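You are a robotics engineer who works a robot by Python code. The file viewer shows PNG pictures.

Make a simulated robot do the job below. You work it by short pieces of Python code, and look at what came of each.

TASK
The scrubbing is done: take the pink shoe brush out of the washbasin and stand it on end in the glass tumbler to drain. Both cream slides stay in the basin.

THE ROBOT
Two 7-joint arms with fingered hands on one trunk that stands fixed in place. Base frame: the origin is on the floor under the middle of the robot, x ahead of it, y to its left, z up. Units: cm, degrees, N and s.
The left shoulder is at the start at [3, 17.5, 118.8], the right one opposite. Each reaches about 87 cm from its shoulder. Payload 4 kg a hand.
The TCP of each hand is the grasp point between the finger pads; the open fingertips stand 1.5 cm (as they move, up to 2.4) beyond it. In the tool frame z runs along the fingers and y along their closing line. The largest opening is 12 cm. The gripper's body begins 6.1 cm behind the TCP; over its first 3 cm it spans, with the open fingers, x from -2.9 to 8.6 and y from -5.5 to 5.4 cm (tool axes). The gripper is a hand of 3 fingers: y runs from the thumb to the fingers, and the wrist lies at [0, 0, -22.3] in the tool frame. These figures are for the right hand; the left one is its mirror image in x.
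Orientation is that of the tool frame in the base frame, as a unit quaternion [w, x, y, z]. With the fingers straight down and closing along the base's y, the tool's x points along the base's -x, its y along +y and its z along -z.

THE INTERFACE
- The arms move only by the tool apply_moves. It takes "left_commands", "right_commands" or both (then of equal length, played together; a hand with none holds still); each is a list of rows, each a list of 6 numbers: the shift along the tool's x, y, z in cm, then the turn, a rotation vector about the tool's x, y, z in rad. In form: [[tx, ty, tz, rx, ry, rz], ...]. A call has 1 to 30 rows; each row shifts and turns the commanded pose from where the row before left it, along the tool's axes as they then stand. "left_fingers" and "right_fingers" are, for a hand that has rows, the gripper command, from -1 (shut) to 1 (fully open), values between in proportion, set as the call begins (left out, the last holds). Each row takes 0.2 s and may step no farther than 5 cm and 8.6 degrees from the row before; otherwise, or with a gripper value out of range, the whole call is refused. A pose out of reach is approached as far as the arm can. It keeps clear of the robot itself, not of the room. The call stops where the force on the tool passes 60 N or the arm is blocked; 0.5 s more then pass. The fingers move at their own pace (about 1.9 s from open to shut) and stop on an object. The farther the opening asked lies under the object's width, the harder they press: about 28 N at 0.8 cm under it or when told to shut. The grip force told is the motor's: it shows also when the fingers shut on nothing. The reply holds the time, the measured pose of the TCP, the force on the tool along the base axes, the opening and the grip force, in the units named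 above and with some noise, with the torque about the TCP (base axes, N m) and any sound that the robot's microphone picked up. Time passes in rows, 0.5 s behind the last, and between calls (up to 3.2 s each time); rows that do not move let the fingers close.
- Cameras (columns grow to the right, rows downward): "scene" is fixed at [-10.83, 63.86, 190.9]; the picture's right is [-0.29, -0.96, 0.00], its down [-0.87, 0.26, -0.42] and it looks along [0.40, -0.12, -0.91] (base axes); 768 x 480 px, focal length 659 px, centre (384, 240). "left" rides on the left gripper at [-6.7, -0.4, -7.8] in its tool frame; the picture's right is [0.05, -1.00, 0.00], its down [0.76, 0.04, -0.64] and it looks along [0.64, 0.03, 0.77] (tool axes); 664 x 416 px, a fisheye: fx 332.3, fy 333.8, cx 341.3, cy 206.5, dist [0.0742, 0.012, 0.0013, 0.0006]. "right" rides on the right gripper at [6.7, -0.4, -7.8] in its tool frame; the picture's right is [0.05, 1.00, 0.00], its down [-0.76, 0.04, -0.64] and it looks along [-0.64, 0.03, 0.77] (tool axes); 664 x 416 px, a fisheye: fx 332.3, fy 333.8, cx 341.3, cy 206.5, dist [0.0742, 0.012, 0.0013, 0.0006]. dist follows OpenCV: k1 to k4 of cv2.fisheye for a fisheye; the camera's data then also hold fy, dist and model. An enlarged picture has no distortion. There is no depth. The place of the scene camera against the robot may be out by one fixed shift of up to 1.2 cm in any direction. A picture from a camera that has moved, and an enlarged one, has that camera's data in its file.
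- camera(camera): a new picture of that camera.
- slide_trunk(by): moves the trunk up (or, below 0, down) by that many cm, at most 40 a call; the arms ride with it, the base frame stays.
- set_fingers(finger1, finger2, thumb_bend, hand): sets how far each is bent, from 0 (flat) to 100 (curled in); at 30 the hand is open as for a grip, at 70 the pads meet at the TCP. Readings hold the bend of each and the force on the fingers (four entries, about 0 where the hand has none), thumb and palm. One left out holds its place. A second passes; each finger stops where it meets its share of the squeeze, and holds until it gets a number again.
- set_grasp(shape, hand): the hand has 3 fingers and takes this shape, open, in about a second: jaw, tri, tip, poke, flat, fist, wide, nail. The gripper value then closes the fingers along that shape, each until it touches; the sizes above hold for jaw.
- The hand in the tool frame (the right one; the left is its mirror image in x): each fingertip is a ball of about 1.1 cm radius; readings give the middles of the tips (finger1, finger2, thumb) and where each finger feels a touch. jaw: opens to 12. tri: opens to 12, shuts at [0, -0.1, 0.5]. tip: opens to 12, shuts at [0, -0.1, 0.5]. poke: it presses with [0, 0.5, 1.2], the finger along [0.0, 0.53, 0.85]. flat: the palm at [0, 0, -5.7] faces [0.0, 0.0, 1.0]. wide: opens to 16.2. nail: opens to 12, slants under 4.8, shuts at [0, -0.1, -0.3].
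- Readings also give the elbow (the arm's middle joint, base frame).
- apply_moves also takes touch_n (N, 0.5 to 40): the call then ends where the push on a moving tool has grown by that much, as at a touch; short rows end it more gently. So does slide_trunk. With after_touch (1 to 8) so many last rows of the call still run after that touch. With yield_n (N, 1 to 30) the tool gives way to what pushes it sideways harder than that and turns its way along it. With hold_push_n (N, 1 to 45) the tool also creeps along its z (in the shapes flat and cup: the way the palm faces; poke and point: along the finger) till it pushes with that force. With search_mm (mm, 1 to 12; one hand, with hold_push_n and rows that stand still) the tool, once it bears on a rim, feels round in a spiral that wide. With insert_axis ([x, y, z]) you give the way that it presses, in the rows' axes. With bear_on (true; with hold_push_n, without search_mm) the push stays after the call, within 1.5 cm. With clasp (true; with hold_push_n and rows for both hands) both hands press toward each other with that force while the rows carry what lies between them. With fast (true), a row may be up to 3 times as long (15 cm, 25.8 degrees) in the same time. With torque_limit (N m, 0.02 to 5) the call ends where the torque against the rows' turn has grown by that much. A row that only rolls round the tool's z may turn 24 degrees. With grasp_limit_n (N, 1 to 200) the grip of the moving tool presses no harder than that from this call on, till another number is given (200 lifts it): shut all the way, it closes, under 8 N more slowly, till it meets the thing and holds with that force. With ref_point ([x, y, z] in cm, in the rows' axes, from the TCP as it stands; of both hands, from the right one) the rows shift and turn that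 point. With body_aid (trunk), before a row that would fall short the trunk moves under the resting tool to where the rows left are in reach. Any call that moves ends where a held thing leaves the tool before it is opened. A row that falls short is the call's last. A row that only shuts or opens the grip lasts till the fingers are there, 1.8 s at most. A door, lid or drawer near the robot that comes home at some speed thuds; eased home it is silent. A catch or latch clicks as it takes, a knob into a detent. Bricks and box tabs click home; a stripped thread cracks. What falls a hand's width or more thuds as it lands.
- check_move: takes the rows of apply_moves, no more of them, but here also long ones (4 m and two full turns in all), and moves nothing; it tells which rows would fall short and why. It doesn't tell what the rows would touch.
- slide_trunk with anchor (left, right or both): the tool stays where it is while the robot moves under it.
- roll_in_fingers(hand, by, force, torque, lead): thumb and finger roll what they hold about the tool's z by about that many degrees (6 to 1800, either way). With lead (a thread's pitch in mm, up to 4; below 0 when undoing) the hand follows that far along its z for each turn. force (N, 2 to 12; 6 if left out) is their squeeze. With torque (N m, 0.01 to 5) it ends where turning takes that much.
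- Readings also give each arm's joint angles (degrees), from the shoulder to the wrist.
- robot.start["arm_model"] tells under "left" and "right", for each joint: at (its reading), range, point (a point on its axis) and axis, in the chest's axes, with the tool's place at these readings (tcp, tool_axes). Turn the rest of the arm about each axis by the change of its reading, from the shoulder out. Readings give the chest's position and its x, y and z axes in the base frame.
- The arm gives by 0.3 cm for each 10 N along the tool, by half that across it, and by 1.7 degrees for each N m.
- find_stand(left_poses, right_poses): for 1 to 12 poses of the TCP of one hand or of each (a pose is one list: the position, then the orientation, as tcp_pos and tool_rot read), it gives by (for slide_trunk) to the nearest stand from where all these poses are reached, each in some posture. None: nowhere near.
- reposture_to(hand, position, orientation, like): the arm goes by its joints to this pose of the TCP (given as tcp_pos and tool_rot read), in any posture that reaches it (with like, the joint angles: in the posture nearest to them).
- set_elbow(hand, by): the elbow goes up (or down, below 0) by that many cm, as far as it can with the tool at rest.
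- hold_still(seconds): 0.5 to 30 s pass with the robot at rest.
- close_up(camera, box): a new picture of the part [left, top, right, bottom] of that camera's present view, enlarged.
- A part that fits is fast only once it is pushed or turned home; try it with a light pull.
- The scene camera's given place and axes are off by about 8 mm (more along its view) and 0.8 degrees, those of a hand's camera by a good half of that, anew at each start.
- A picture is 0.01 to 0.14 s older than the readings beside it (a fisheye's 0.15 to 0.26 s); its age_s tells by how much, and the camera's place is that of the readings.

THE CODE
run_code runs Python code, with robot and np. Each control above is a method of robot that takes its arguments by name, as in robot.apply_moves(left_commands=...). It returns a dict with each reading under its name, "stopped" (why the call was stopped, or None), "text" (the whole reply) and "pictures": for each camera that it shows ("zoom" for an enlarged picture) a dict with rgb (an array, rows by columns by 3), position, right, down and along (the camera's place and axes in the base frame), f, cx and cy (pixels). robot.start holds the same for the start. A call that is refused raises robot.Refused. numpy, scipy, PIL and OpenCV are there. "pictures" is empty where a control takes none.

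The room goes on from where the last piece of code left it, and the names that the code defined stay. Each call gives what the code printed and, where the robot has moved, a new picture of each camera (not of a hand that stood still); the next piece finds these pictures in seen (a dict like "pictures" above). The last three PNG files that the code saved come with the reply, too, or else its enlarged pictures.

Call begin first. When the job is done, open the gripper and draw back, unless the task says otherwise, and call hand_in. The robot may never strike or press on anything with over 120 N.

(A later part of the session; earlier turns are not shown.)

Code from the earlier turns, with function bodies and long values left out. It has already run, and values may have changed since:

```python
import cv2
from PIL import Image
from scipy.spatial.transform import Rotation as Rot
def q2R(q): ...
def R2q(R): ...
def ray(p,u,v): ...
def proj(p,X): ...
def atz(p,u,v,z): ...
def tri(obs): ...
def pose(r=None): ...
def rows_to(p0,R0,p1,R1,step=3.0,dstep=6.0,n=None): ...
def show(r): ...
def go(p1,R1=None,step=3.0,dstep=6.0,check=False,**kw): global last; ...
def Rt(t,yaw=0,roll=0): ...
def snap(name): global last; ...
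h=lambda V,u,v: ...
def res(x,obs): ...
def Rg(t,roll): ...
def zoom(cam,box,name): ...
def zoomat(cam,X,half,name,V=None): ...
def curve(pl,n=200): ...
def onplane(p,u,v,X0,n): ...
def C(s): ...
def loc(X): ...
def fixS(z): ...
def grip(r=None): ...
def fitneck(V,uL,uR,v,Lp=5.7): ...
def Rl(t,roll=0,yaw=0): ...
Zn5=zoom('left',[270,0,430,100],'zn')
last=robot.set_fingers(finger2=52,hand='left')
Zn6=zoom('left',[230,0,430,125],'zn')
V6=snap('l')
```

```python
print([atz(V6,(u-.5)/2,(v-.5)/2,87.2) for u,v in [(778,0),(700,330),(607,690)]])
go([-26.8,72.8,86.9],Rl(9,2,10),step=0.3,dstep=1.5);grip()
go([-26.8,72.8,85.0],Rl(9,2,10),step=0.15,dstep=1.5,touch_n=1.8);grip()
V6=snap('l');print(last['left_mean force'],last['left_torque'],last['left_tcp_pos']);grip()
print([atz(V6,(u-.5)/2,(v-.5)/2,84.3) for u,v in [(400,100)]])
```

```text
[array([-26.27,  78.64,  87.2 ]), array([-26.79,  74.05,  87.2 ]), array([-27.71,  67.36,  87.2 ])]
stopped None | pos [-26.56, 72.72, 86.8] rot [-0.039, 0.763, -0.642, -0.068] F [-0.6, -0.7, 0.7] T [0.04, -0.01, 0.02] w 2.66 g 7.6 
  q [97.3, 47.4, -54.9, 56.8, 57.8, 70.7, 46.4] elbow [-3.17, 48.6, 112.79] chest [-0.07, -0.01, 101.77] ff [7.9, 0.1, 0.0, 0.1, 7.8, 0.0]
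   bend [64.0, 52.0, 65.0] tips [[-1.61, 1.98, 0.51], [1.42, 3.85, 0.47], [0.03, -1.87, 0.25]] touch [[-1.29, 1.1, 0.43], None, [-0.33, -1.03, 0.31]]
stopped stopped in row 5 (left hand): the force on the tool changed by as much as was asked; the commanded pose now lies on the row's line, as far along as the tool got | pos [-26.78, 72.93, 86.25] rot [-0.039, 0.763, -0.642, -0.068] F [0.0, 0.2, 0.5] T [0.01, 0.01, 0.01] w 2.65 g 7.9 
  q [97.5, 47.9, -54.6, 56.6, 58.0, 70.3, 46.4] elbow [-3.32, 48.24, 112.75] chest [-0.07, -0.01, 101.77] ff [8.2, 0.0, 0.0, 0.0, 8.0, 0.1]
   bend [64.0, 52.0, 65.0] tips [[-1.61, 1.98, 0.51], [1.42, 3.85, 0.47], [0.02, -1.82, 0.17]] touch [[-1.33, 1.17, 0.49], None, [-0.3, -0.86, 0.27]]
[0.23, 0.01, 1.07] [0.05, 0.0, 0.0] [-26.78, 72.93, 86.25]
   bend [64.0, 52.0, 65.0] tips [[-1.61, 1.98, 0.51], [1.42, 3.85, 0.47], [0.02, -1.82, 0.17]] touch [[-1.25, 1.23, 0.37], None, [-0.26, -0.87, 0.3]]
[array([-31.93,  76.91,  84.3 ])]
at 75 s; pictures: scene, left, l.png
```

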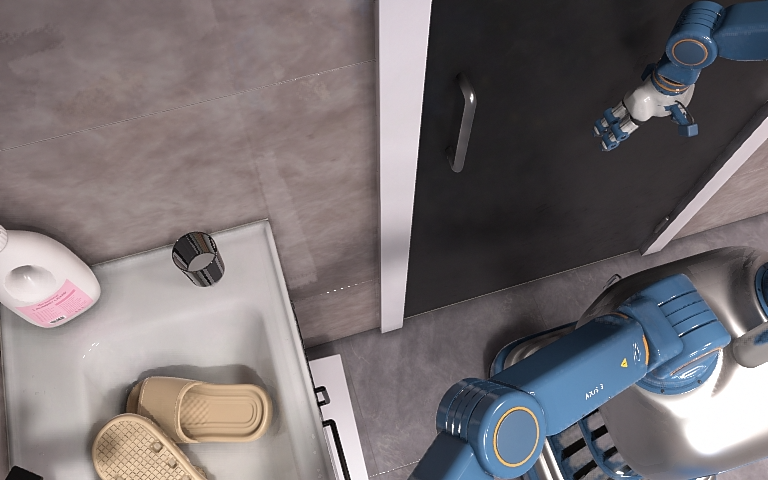

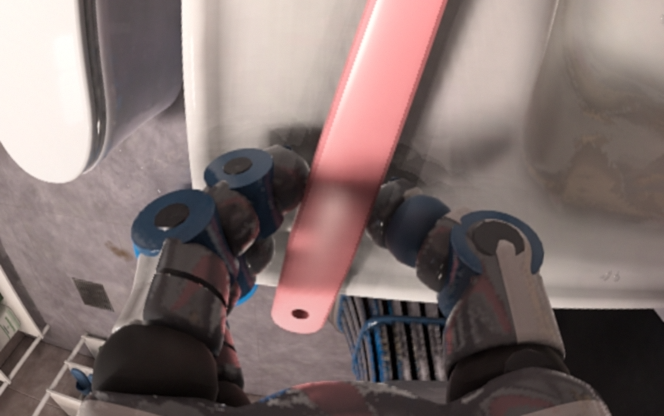

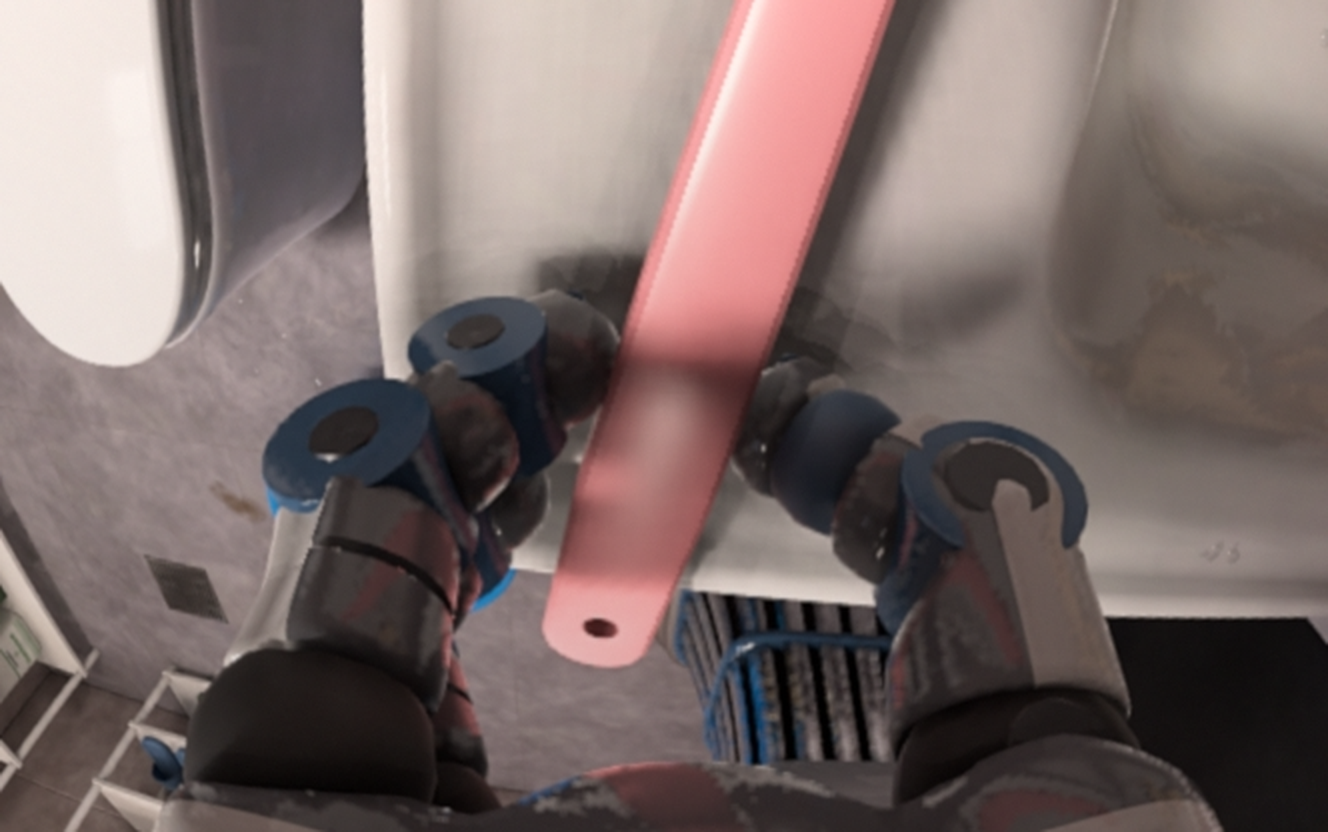

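```python
p0,R0=pose()
last=robot.apply_moves(left_commands=[[0]*6]*6,left_fingers=-0.2,grasp_limit_n=8);show(last);grip()
V7=robot.camera(camera='left')['pictures']['left'];Image.fromarray(V7['rgb']).resize((1328,832),Image.LANCZOS).save('l0.png')
go(p0+[0,0,5],R0,step=0.7)
go([-28,78,97],Rl(40,-15,0),step=1.5,dstep=4)
V8=snap('l');Z8=zoomat('left',[-26,77,86],150,'z8')
```

```text
stopped None | pos [-26.7, 72.87, 86.35] rot [-0.038, 0.763, -0.642, -0.068] F [3.2, -0.2, 1.4] T [-0.02, 0.04, 0.06] w 5.4 g 0.0 
  q [97.4, 47.9, -54.7, 56.6, 57.9, 70.4, 46.6] elbow [-3.32, 48.24, 112.75] chest [0.12, -0.07, 101.7] ff [0.1, 3.7, 0.0, 0.1, 0.0, 0.2]
   bend [54.0, 46.0, 54.0] tips [[-1.49, 3.5, 0.51], [1.49, 4.6, 0.51], [0.01, -3.49, 0.29]] touch [None, [1.51, 5.36, 1.26], None]
stopped None | pos [-26.73, 73.0, 91.19] rot [-0.039, 0.763, -0.642, -0.068] F [0.0, 0.6, -0.3] T [0.0, -0.01, 0.01] w 4.84 g 0.1 
  q [99.1, 44.9, -55.4, 52.1, 55.7, 76.0, 49.1] elbow [-4.0, 47.66, 114.11] chest [0.1, -0.07, 101.7] ff [0.0, 0.0, 0.0, 0.0, 0.0, 0.1]
stopped None | pos [-28.2, 77.86, 96.92] rot [-0.328, 0.688, -0.63, -0.151] F [-0.3, 0.7, 0.7] T [-0.01, -0.03, 0.0] w 4.84 g 0.0 
  q [113.5, 39.7, -38.3, 57.7, 83.3, 70.8, 26.0] elbow [-8.45, 44.92, 117.01] chest [-0.17, -0.02, 101.79] ff [0.0, 0.0, 0.1, 0.0, 0.0, 0.0]
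at 82 s; pictures: scene, left, l0.png, l.png, z8.png
```

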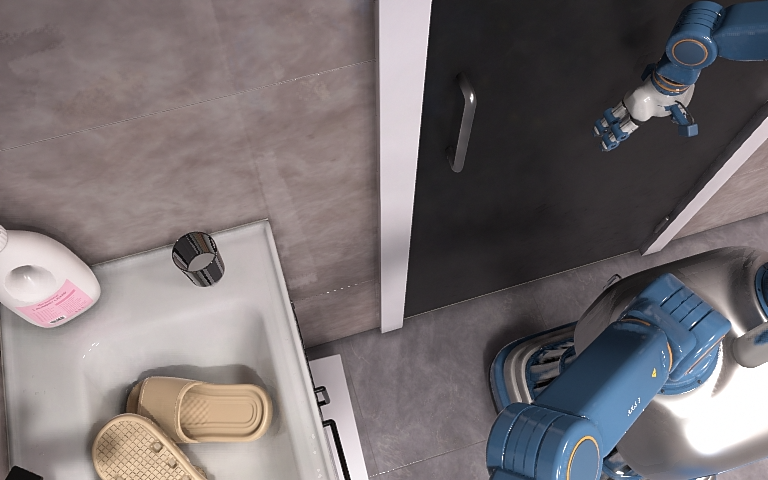

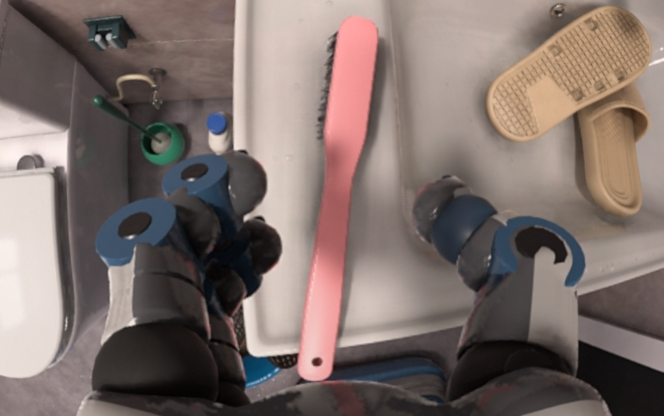

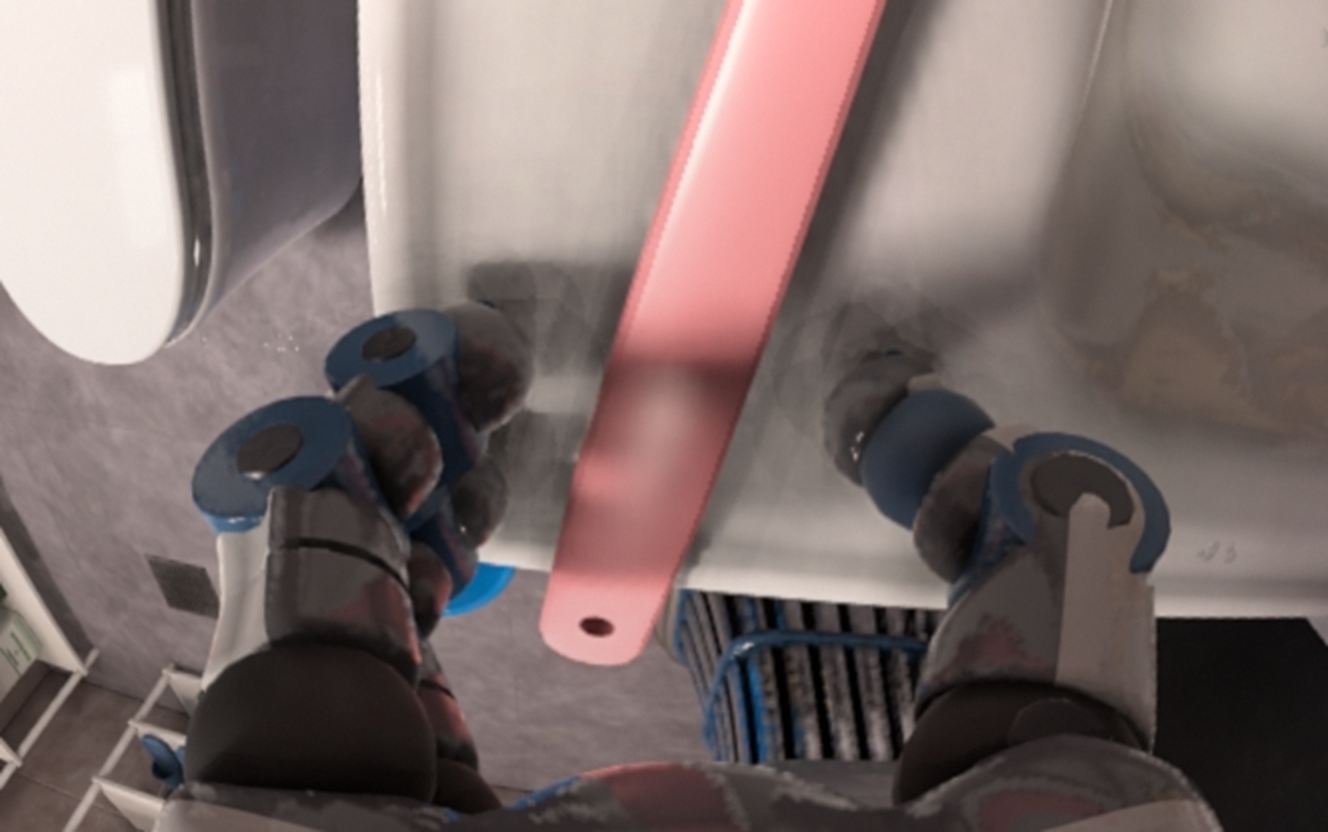

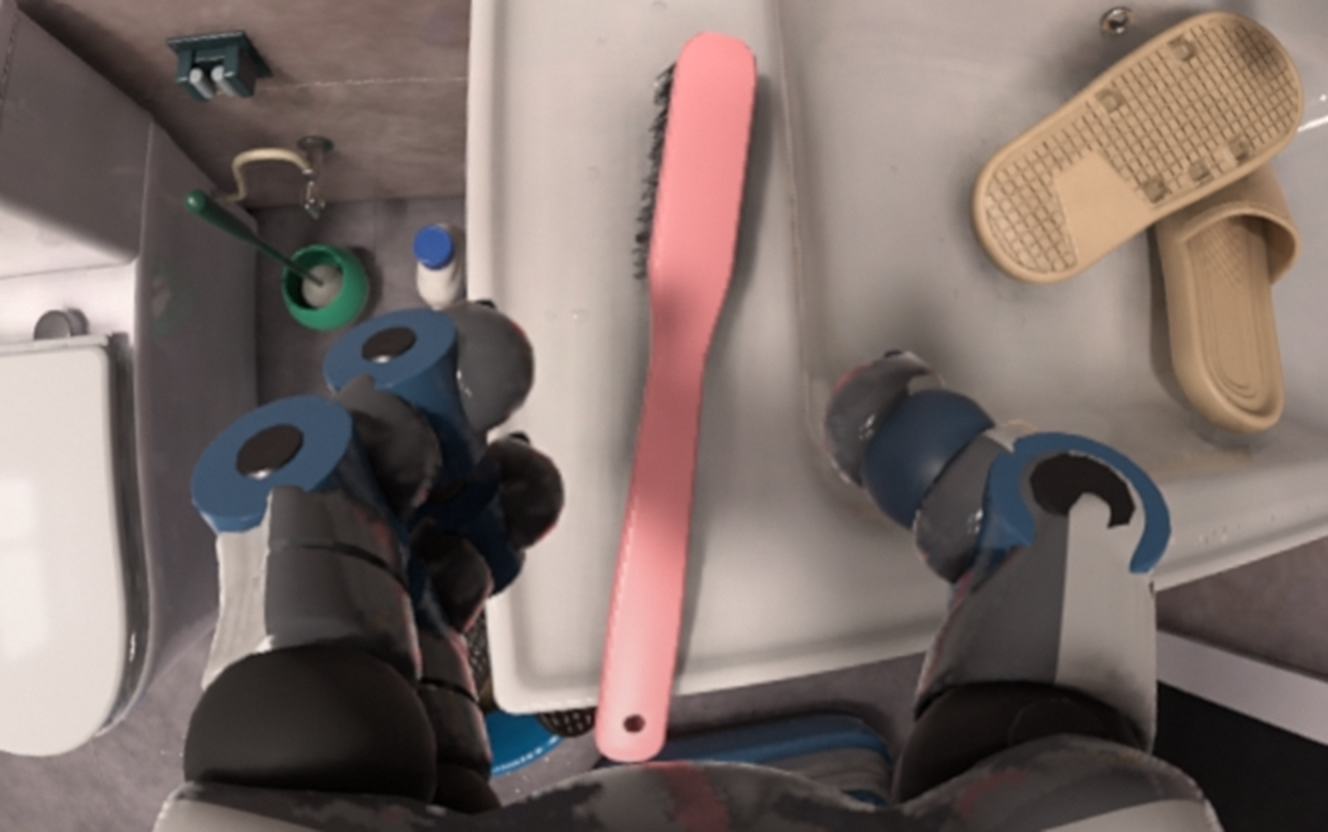

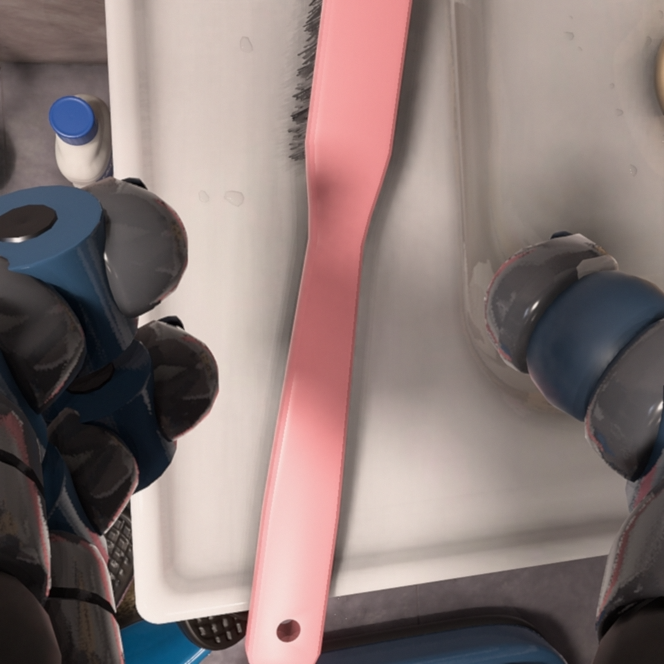

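```python
go([-21,77.5,96],Rl(38,22,0),step=1.5,dstep=4)
V9=snap('l');Z9=zoomat('left',[-26,77,86],150,'z9')
```

```text
stopped None | pos [-21.02, 77.51, 96.12] rot [0.097, -0.615, 0.699, 0.353] F [0.4, 0.6, -0.4] T [-0.02, -0.03, -0.02] w 4.84 g 0.1 
  q [74.6, 23.6, -52.8, 89.4, 66.5, 23.6, 12.1] elbow [4.46, 42.25, 124.42] chest [-0.13, -0.01, 101.8] ff [0.1, 0.0, 0.0, 0.0, 0.0, 0.1]
at 85 s; pictures: scene, left, l.png, z9.png
```

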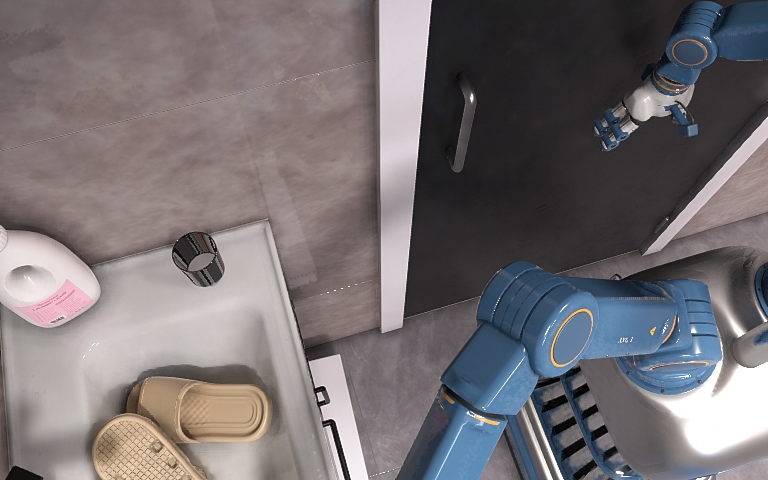

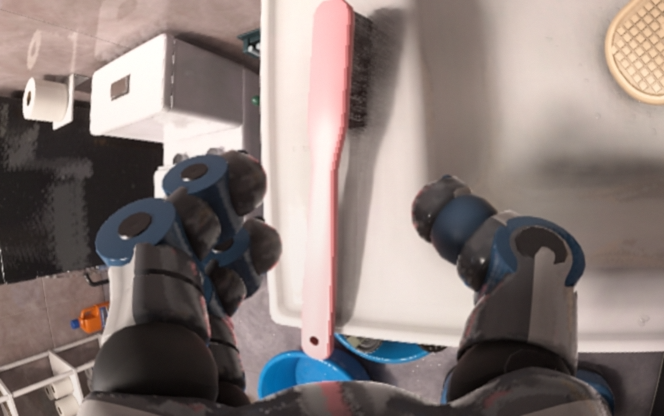

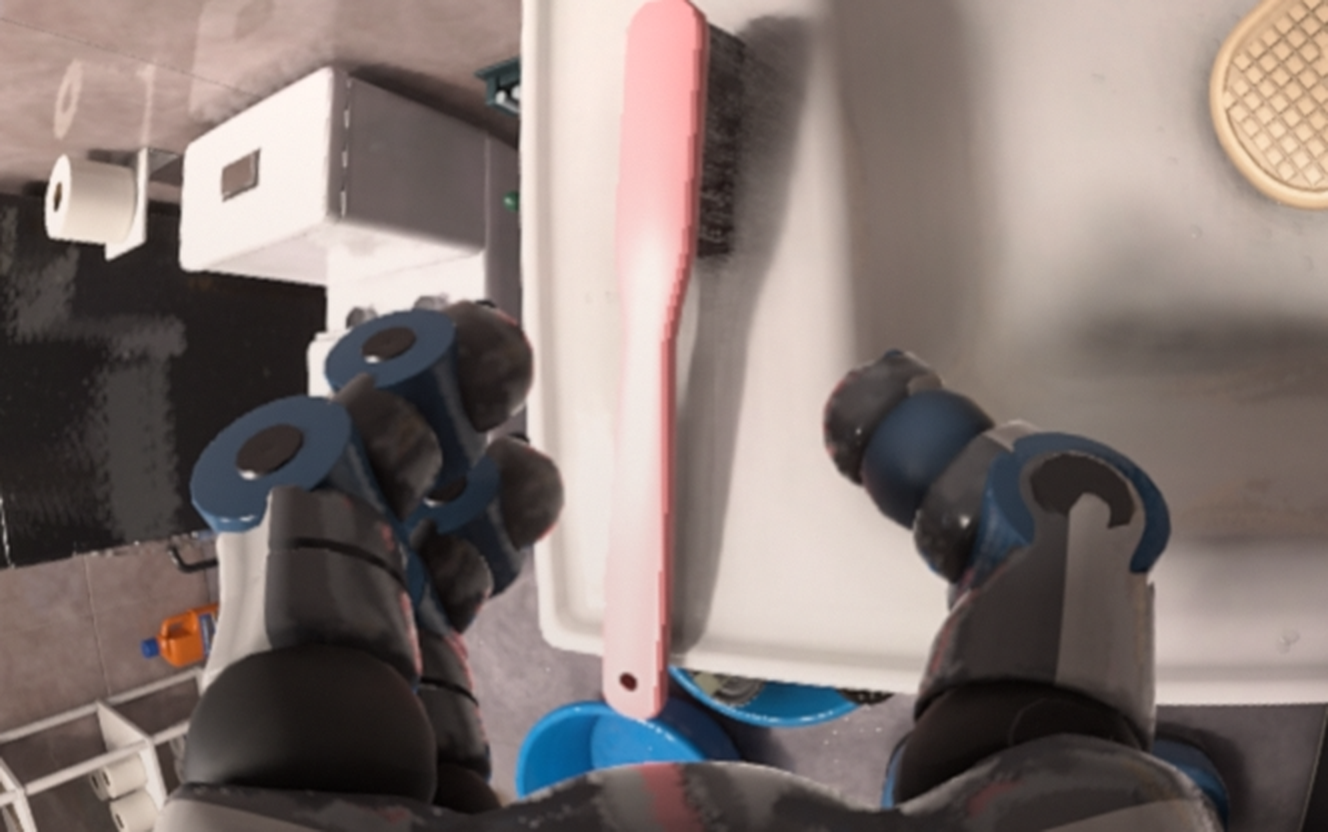

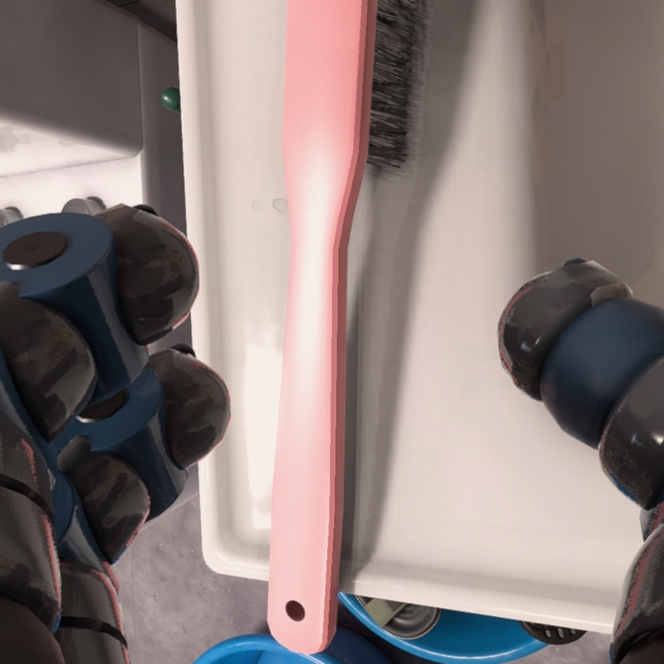

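```python
hole,e=tri([(Z8,288,630),(Z9,295,610)]);print('hole',hole,e)
nL,e1=tri([(Z8,310,240),(Z9,291,243)]);nR,e2=tri([(Z8,360,245),(Z9,333,246)]);print(nL,nR,e1,e2)
sL,e1=tri([(Z8,309,148),(Z9,283,152)]);sR,e2=tri([(Z8,389,155),(Z9,357,158)]);print(sL,sR,e1,e2)
print('drop',tri([(Z8,234,198),(Z9,280,205)]),tri([(Z8,204,197),(Z9,256,205)]))
print('tip',tri([h(V8,720,33),h(V9,668,-4)]))
neck=(nL+nR)/2;b=(neck-hole)/np.linalg.norm(neck-hole);print(b,np.linalg.norm(neck-hole))
up=-Rg(0,0)[:,2];lat=np.cross(b,up)
for s in (13,):
    for t in (0,3,6,9):
        for ro in (0,5):
            P=C(s)+up*0.3;R=Rg(t,ro);W=P-22.3*R[:,2]
            p0,R0=pose()
            print(s,t,ro,P,W,round(np.linalg.norm(W-[2.9,17.5,101.8]),1),robot.check_move(left_commands=rows_to(p0,R0,P,R))['text'].split('left fingertips')[0][:110].strip())
```

```text
hole [-27.92  67.78  85.97] [0.01, 0.01]
[-26.88  79.74  87.14] [-25.4   79.54  87.3 ] [0.03, 0.03] [0.04, 0.04]
[-26.85  82.4   87.47] [-24.45  82.06  87.53] [0.04, 0.04] [0.08, 0.08]
drop (array([-28.83,  81.4 ,  84.31]), [0.0, 0.0]) (array([-29.8 ,  81.46,  84.32]), [0.02, 0.02])
tip (array([-24.5 ,  90.09,  88.16]), [0.0, 0.0])
[0.15 0.98 0.1 ] 12.062721077291238
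13 0 0 [-26.24  79.01  86.96] [-26.58  76.73 109.14] 66.6 left hand would fall short: row 7 (row 7: the arm is stretched; short by 1.3 cm and 5.0 degrees; no clear post
13 0 5 [-26.24  79.01  86.96] [-24.66  76.45 109.05] 65.5 left hand would fall short: row 6 (row 6: the arm is stretched; short by 0.7 cm and 2.0 degrees; no clear post
13 3 0 [-26.24  79.01  86.96] [-26.75  75.58 108.99] 65.6 left hand would fall short: row 6 (row 6: the arm is stretched; short by 0.8 cm and 3.0 degrees; no clear post
13 3 5 [-26.24  79.01  86.96] [-24.83  75.3  108.9 ] 64.5 every row is in reach
13 6 0 [-26.24  79.01  86.96] [-26.92  74.45 108.77] 64.7 every row is in reach
13 6 5 [-26.24  79.01  86.96] [-25.01  74.17 108.69] 63.5 every row is in reach
13 9 0 [-26.24  79.01  86.96] [-27.09  73.32 108.5 ] 63.7 every row is in reach
13 9 5 [-26.24  79.01  86.96] [-25.19  73.05 108.42] 62.6 every row is in reach
at 85 s; pictures: scene
```

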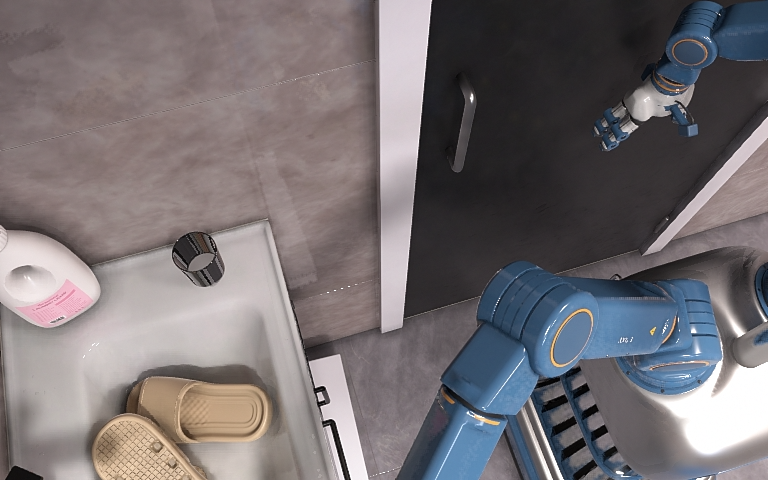

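```python
last=robot.slide_trunk(by=6,anchor='left');show(last)
Rgr=Rg(7,3);Pg=C(13.7)+up*0.4
W=Pg-22.3*Rgr[:,2];print(W,np.linalg.norm(W-[2.9,17.5,107.8]))
go(Pg-Rgr[:,2]*3.5,Rgr,step=1.5,dstep=4,left_fingers=-0.35);last=robot.hold_still(seconds=0.5);show(last)
go(Pg,Rgr,check=True)
V=robot.camera(camera='left')['pictures']['left']
im=V['rgb'].copy()
for s in range(0,22):
    u,v=proj(V,C(s)+up*0.5);cv2.circle(im,(int(round(u)),int(round(v))),1,(0,160,0),-1)
Image.fromarray(im).resize((1328,832),Image.LANCZOS).save('l.png')
```

```text
stopped None | pos [-20.98, 77.48, 96.12] rot [0.097, -0.615, 0.698, 0.353] F [0.0, -0.5, 1.2] T [0.02, 0.02, 0.01] w 4.84 g 0.1 
  q [82.0, 26.9, -41.7, 92.0, 82.1, 17.6, -4.1] elbow [2.9, 43.82, 128.34] chest [0.04, 0.12, 107.65] ff [0.0, 0.0, 0.0, 0.0, 0.1, 0.0]
[-25.73  74.58 108.83] 63.86548677835542
stopped None | pos [-25.98, 78.98, 90.6] rot [0.07, -0.648, 0.753, 0.095] F [0.2, -0.6, -0.1] T [0.03, 0.02, 0.01] w 3.79 g 0.1 
  q [106.2, 56.1, -47.2, 34.5, 59.7, 72.0, 38.6] elbow [-7.7, 48.59, 113.96] chest [0.06, 0.12, 107.66] ff [0.0, 0.0, 0.0, 0.0, 0.0, 0.1]
stopped None | pos [-25.98, 79.0, 90.61] rot [0.072, -0.646, 0.753, 0.097] F [0.4, 0.8, 0.0] T [-0.02, 0.05, -0.01] w 3.78 g 0.1 
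  q [106.1, 56.1, -47.2, 34.7, 59.7, 71.8, 38.5] elbow [-7.72, 48.61, 113.86] chest [0.05, 0.12, 107.66] ff [0.0, 0.0, 0.0, 0.0, 0.1, 0.0]
every row is in reach
left fingertips at the last pose, as now bent (base frame): [[-28.9, 81.6, 87.1], [-29.4, 78.7, 86.4], [-23.0, 79.2, 86.6]]
at 89 s; pictures: scene, right, left, l.png
```

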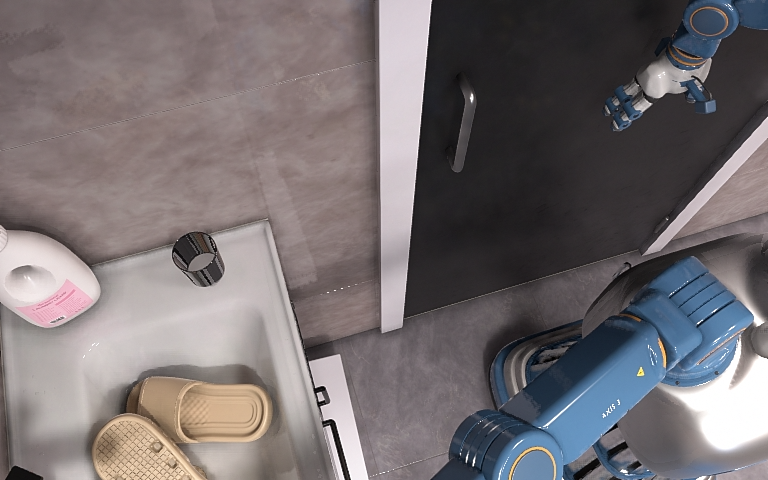

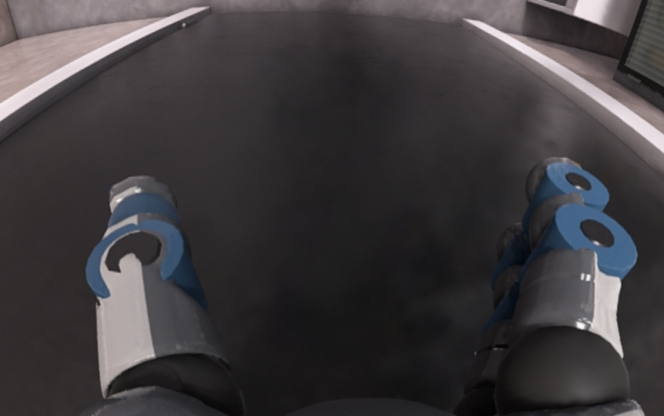

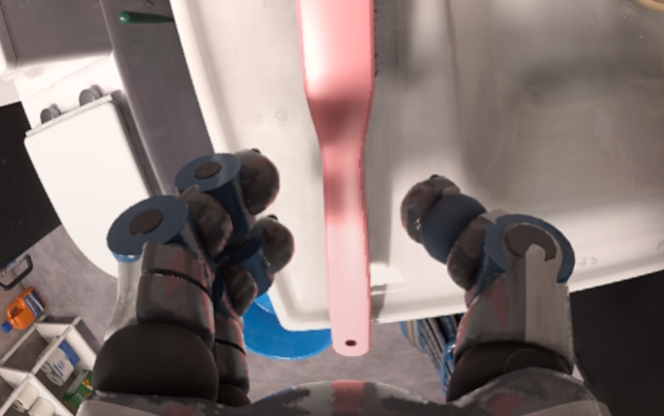

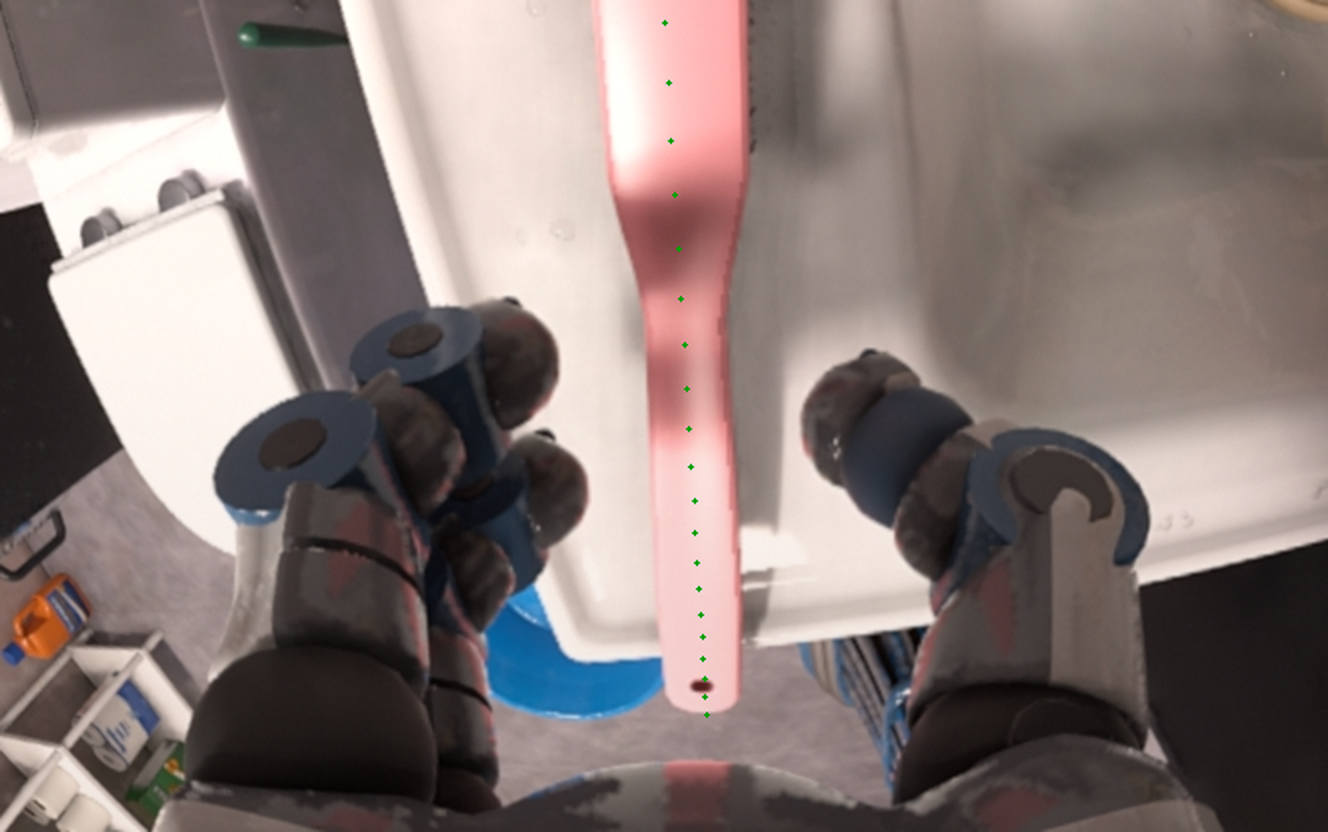

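```python
Pg=C(13.7)+up*0.35-lat*0.1
go(Pg,Rgr,step=0.5,dstep=3,touch_n=3);last=robot.hold_still(seconds=0.5)
p0,R0=pose()
if np.linalg.norm(p0-Pg)>0.12: go(Pg,Rgr,step=0.3);last=robot.hold_still(seconds=0.5)
p0,R0=pose();print(p0,Pg)
for tp in last['left_fingertips']:print(loc(p0+R0@np.array(tp)))
last=robot.apply_moves(left_commands=[[0]*6]*8,left_fingers=-1,grasp_limit_n=7)
last=robot.hold_still(seconds=1);show(last);grip()
p0,R0=pose()
for tp in last['left_fingertips']:print(loc(p0+R0@np.array(tp)))
Zq=zoomat('left',p0,130,'zq')
```

```text
stopped None | pos [-26.29, 79.56, 86.94] rot [0.063, -0.648, 0.754, 0.092] F [0.4, 0.3, 0.7] T [0.02, 0.0, -0.02] w 3.78 g 0.0 
  q [109.0, 62.5, -46.3, 25.5, 59.6, 72.0, 42.6] elbow [-9.1, 48.45, 110.57] chest [0.02, 0.14, 107.66] ff [0.0, 0.0, 0.0, 0.0, 0.0, 0.1]
stopped None | pos [-26.19, 79.77, 87.16] rot [0.067, -0.646, 0.754, 0.094] F [0.6, 0.0, 0.7] T [-0.03, -0.02, 0.04] w 3.78 g 0.0 
  q [109.0, 62.3, -46.1, 25.7, 59.8, 71.6, 42.4] elbow [-9.31, 48.57, 110.71] chest [0.04, 0.13, 107.66] ff [0.0, 0.1, 0.0, 0.0, 0.0, 0.1]
[-26.21  79.75  87.14] [-26.23  79.71  87.08]
[15.24 -2.99 -0.28]
[12.29 -3.13  0.17]
[13.81  3.07  0.05]
stopped None | pos [-26.21, 79.75, 87.13] rot [0.067, -0.647, 0.754, 0.094] F [0.4, 0.0, 0.0] T [0.01, 0.02, -0.02] w 1.47 g 7.4 
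  q [109.0, 62.3, -46.1, 25.7, 59.8, 71.6, 42.4] elbow [-9.42, 48.31, 110.45] chest [0.04, 0.13, 107.66] ff [3.2, 4.0, 0.0, 0.0, 7.2, 0.0]
   bend [65.0, 65.0, 64.0] tips [[-1.47, 1.76, 0.54], [1.49, 1.68, 0.55], [-0.05, -1.95, 0.27]] touch [[-1.44, 0.9, 0.4], [1.53, 0.93, 0.49], [-0.05, -1.12, 0.39]]
[15.28 -1.85 -0.14]
[12.34 -1.8   0.24]
[13.82  1.85 -0.03]
at 97 s; pictures: scene, left, zq.png
```

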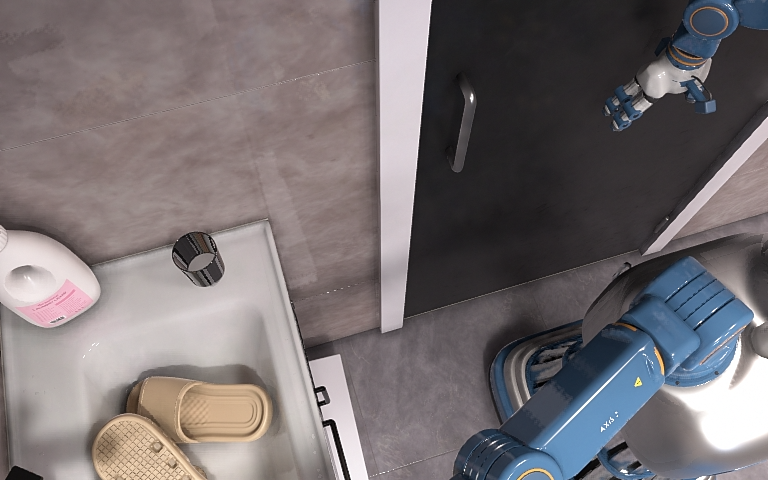

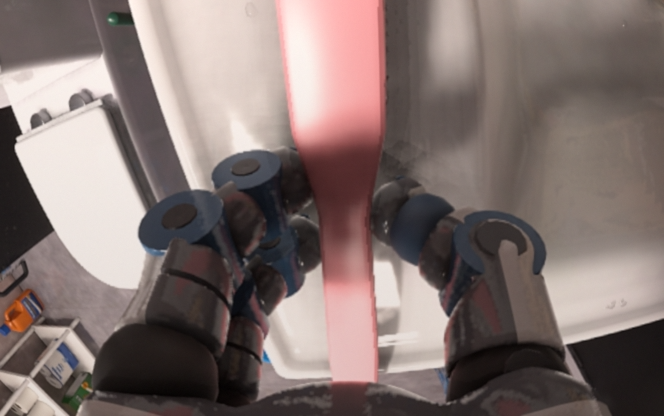

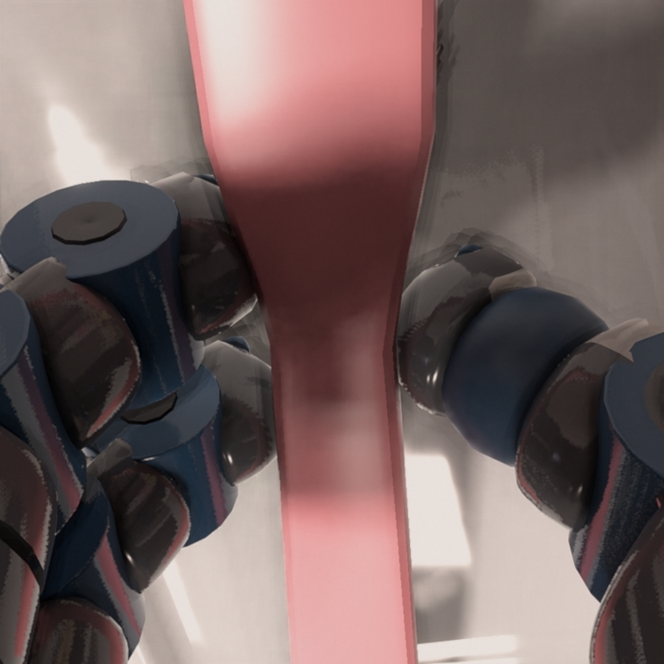

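```python
last=robot.apply_moves(left_commands=[[0]*6]*3,left_fingers=-1,grasp_limit_n=11);grip()
p0,R0=pose()
go(p0+[0.3,-0.6,2.5],R0,step=0.4);grip()
Za1=zoom('left',[210,60,470,320],'za1')
last=robot.hold_still(seconds=4);show(last);grip();print(last['left_mean force'])
Za2=zoom('left',[210,60,470,320],'za2')
```

```text
bend [66.0, 66.0, 64.0] tips [[-1.45, 1.67, 0.5], [1.49, 1.68, 0.55], [-0.05, -1.95, 0.27]] touch [[-1.51, 0.89, 0.4], [1.54, 0.95, 0.48], [0.01, -1.09, 0.41]]
stopped None | pos [-25.81, 79.28, 89.6] rot [0.068, -0.647, 0.754, 0.094] F [1.2, -1.1, -0.3] T [-0.01, 0.02, 0.01] w 1.43 g 11.5 
  q [106.5, 57.5, -46.4, 32.8, 58.8, 71.6, 39.7] elbow [-7.9, 48.76, 113.26] chest [0.05, 0.12, 107.66] ff [3.8, 4.9, 0.0, 0.0, 8.7, 0.0]
   bend [66.0, 66.0, 64.0] tips [[-1.51, 1.7, 0.5], [1.56, 1.69, 0.5], [-0.05, -1.95, 0.27]] touch [[-1.35, 1.0, 0.98], [1.51, 0.8, 0.35], [0.05, -1.1, 0.39]]
stopped None | pos [-25.81, 79.29, 89.58] rot [0.068, -0.647, 0.754, 0.094] F [1.0, 0.2, 0.2] T [0.03, 0.04, 0.01] w 1.5 g 11.6 
  q [106.5, 57.5, -46.4, 32.8, 58.8, 71.6, 39.8] elbow [-7.9, 48.76, 113.26] chest [0.04, 0.13, 107.66] ff [4.3, 4.9, 0.1, 0.0, 9.2, 0.0]
   bend [66.0, 66.0, 64.0] tips [[-1.52, 1.56, 0.48], [1.56, 1.69, 0.5], [-0.05, -1.95, 0.27]] touch [[-1.36, 0.97, 0.9], [1.51, 0.82, 0.29], [0.12, -1.04, 0.39]]
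[-0.01, 0.03, -0.2]
at 103 s; pictures: scene, left, za1.png, za2.png
```

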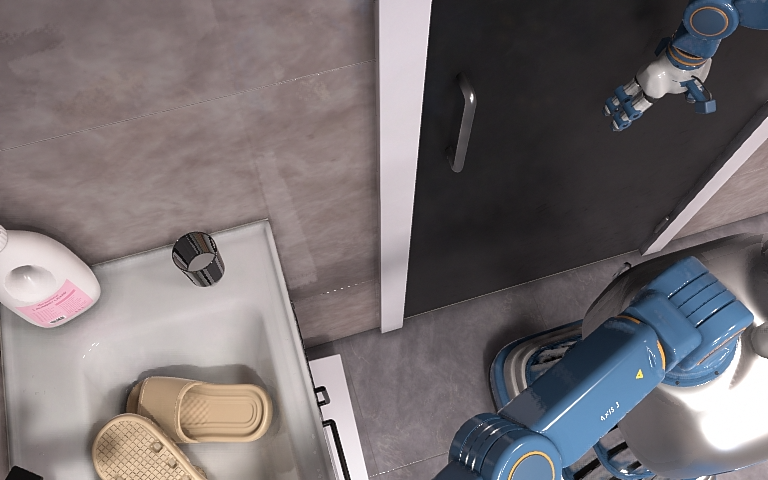

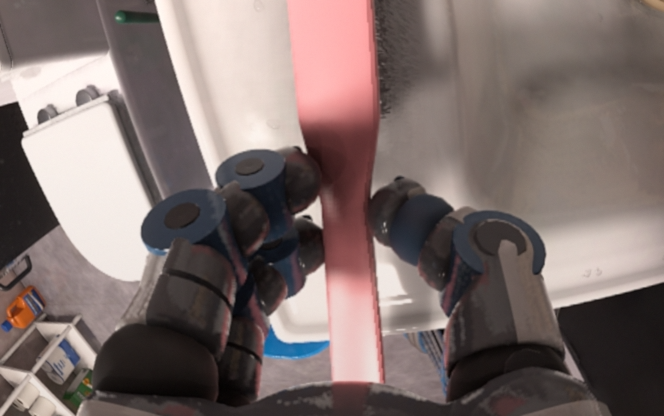

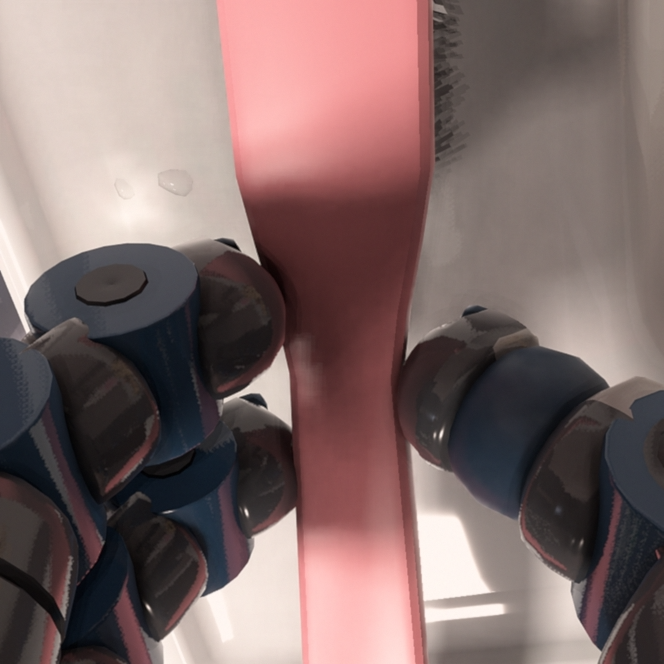

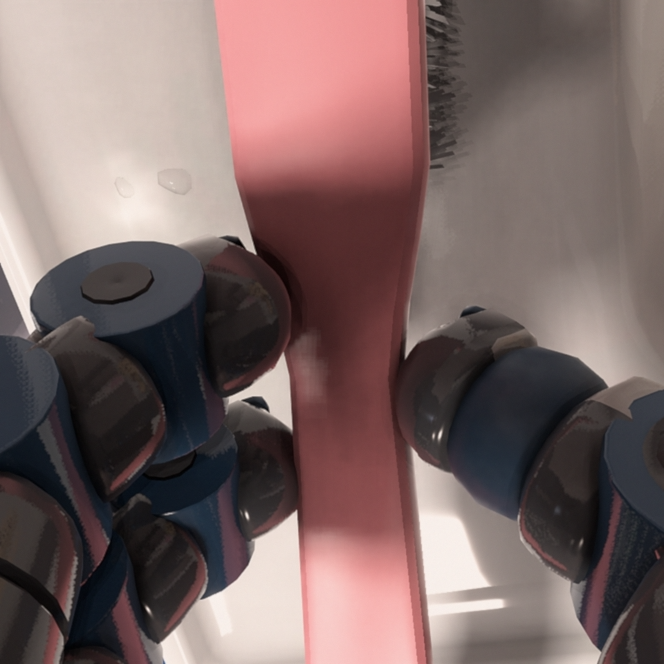

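```python
Pn=Pg+np.array([-0.3,-3.5,0])
go(Pn+[0,0,1.6],Rgr,step=0.4);grip()
go(Pn+[0,0,-0.3],Rgr,step=0.2,touch_n=2);grip()
V=snap('l0');print(last['left_mean force'],last['left_tcp_pos'])
```

```text
stopped None | pos [-26.69, 76.07, 88.63] rot [0.069, -0.65, 0.751, 0.096] F [0.8, 0.4, -0.3] T [0.11, 0.0, 0.0] w 1.52 g 10.9 
  q [102.5, 51.6, -45.7, 50.5, 59.1, 65.1, 30.1] elbow [-5.52, 48.74, 115.95] chest [0.04, 0.12, 107.66] ff [6.2, 5.3, 0.0, 0.0, 10.1, 0.0]
   bend [72.0, 66.0, 64.0] tips [[-1.57, 1.61, 0.32], [1.49, 1.72, 0.52], [-0.05, -1.95, 0.27]] touch [[-1.39, 0.91, 0.8], [1.55, 0.97, 0.4], [0.03, -1.19, 0.34]]
stopped stopped in row 5 (left hand): the force on the tool changed by as much as was asked; the commanded pose now lies on the row's line, as far along as the tool got | pos [-26.81, 76.19, 88.25] rot [0.071, -0.651, 0.75, 0.093] F [-0.1, -0.2, 1.6] T [0.14, 0.0, 0.02] w 1.58 g 11.0 
  q [102.8, 52.0, -45.3, 50.4, 59.4, 65.0, 30.0] elbow [-5.62, 48.79, 115.67] chest [0.05, 0.11, 107.66] ff [6.4, 5.6, 0.0, 0.0, 10.5, 0.1]
   bend [72.0, 66.0, 64.0] tips [[-1.46, 1.63, 0.26], [1.49, 1.72, 0.52], [-0.05, -1.95, 0.27]] touch [[-1.47, 0.92, 0.77], [1.51, 0.92, 0.39], [0.04, -1.11, 0.45]]
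[-0.13, -0.29, 1.02] [-26.8, 76.2, 88.26]
at 107 s; pictures: scene, left, l0.png
```

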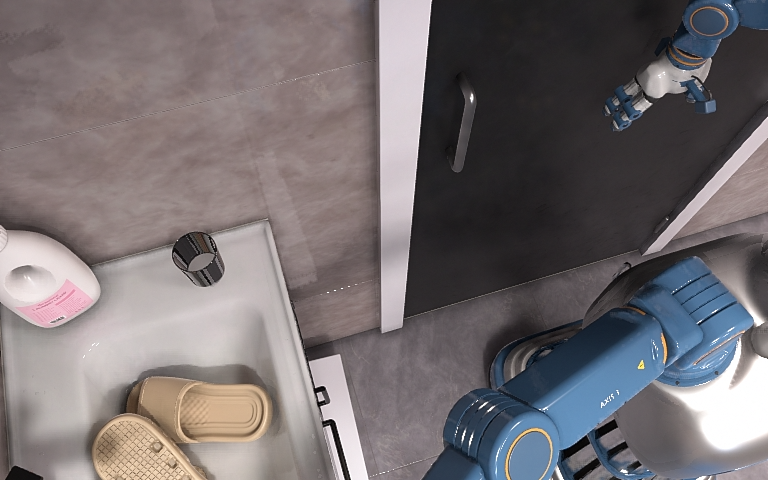

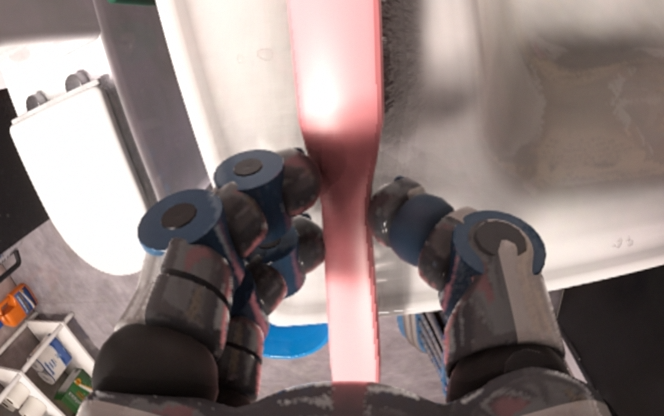

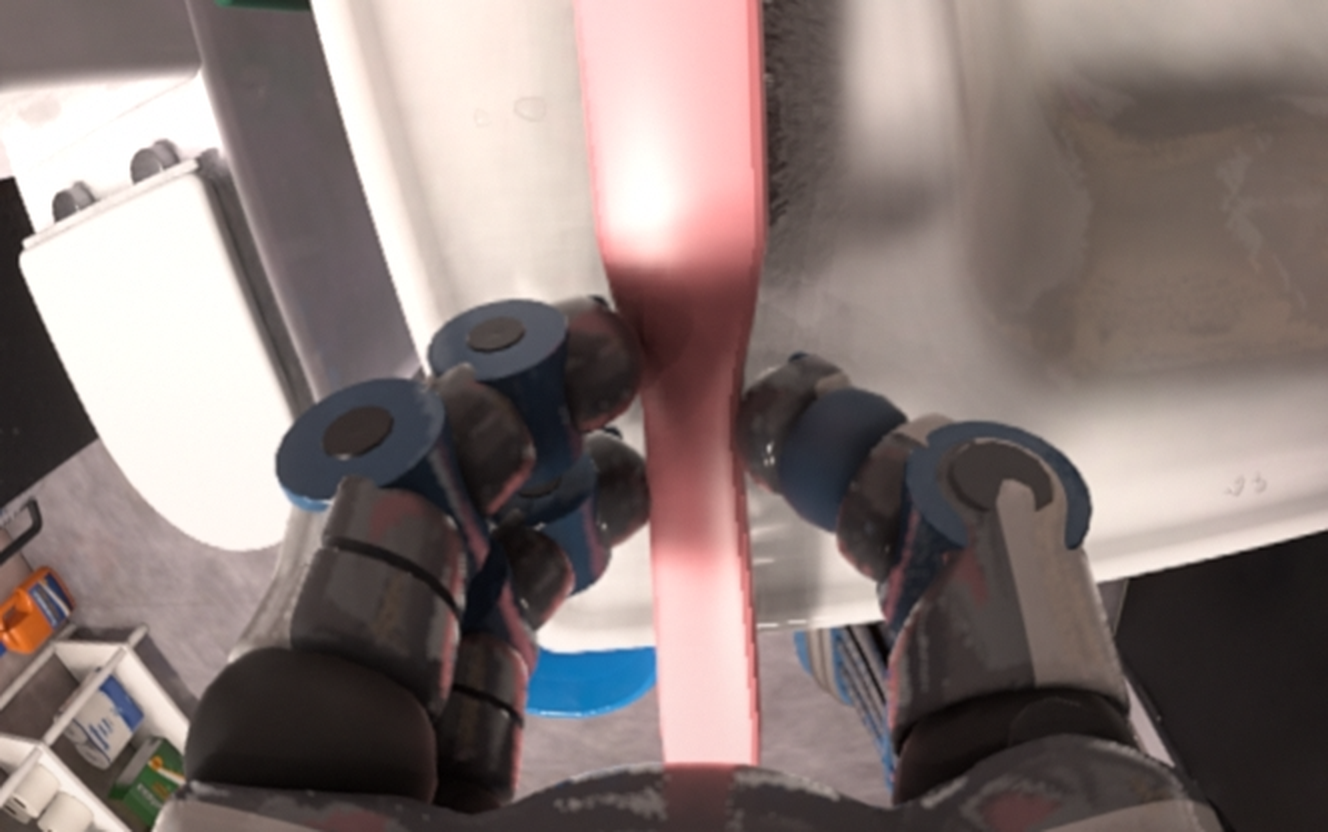

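```python
p0,R0=pose()
Rlev=Rot.from_rotvec(b*np.radians(13)).as_matrix()@Rg(21,3)
go(p0+[0.3,0,0.2],Rlev,step=0.4,dstep=2);grip()
V=snap('l0');print(last['left_mean force'],last['left_tcp_pos'])
p0,R0=pose()
go(p0+[0,0,-2],Rlev,step=0.2,touch_n=2);grip()
V=snap('l');print(last['left_mean force'],last['left_torque'],last['left_tcp_pos'])
```

```text
stopped None | pos [-26.27, 76.13, 88.56] rot [0.084, -0.613, 0.743, 0.255] F [0.5, 0.4, -0.2] T [0.0, 0.01, -0.01] w 1.49 g 11.3 
  q [95.1, 40.1, -39.5, 78.5, 72.6, 34.2, 3.6] elbow [-1.33, 47.85, 121.94] chest [0.04, 0.14, 107.66] ff [1.8, 6.2, 0.0, 0.0, 7.9, 0.0]
   bend [72.0, 67.0, 64.0] tips [[-1.37, 1.61, 0.36], [1.52, 1.56, 0.38], [0.0, -1.84, 0.24]] touch [[-1.5, 1.16, 1.49], [1.53, 0.81, 0.27], [0.21, -0.98, 0.48]]
[0.3, 0.21, -0.65] [-26.29, 76.13, 88.59]
stopped stopped in row 5 (left hand): the force on the tool changed by as much as was asked; the commanded pose now lies on the row's line, as far along as the tool got | pos [-26.37, 76.09, 88.21] rot [0.084, -0.613, 0.743, 0.255] F [-0.1, 0.2, 0.9] T [0.03, 0.0, 0.01] w 1.45 g 10.8 
  q [95.4, 40.4, -38.9, 78.7, 73.3, 33.8, 2.8] elbow [-1.6, 47.45, 121.42] chest [0.04, 0.12, 107.66] ff [3.0, 6.5, 0.0, 0.0, 8.0, 0.1]
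   bend [72.0, 66.0, 64.0] tips [[-1.43, 1.52, 0.46], [1.52, 1.56, 0.38], [0.0, -1.84, 0.24]] touch [[-1.54, 1.06, 1.38], [1.42, 0.92, 0.3], [0.18, -0.99, 0.48]]
[-0.61, -0.01, 0.77] [0.02, 0.0, -0.01] [-26.3, 76.02, 88.05]
at 112 s; pictures: scene, left, l0.png, l.png
```

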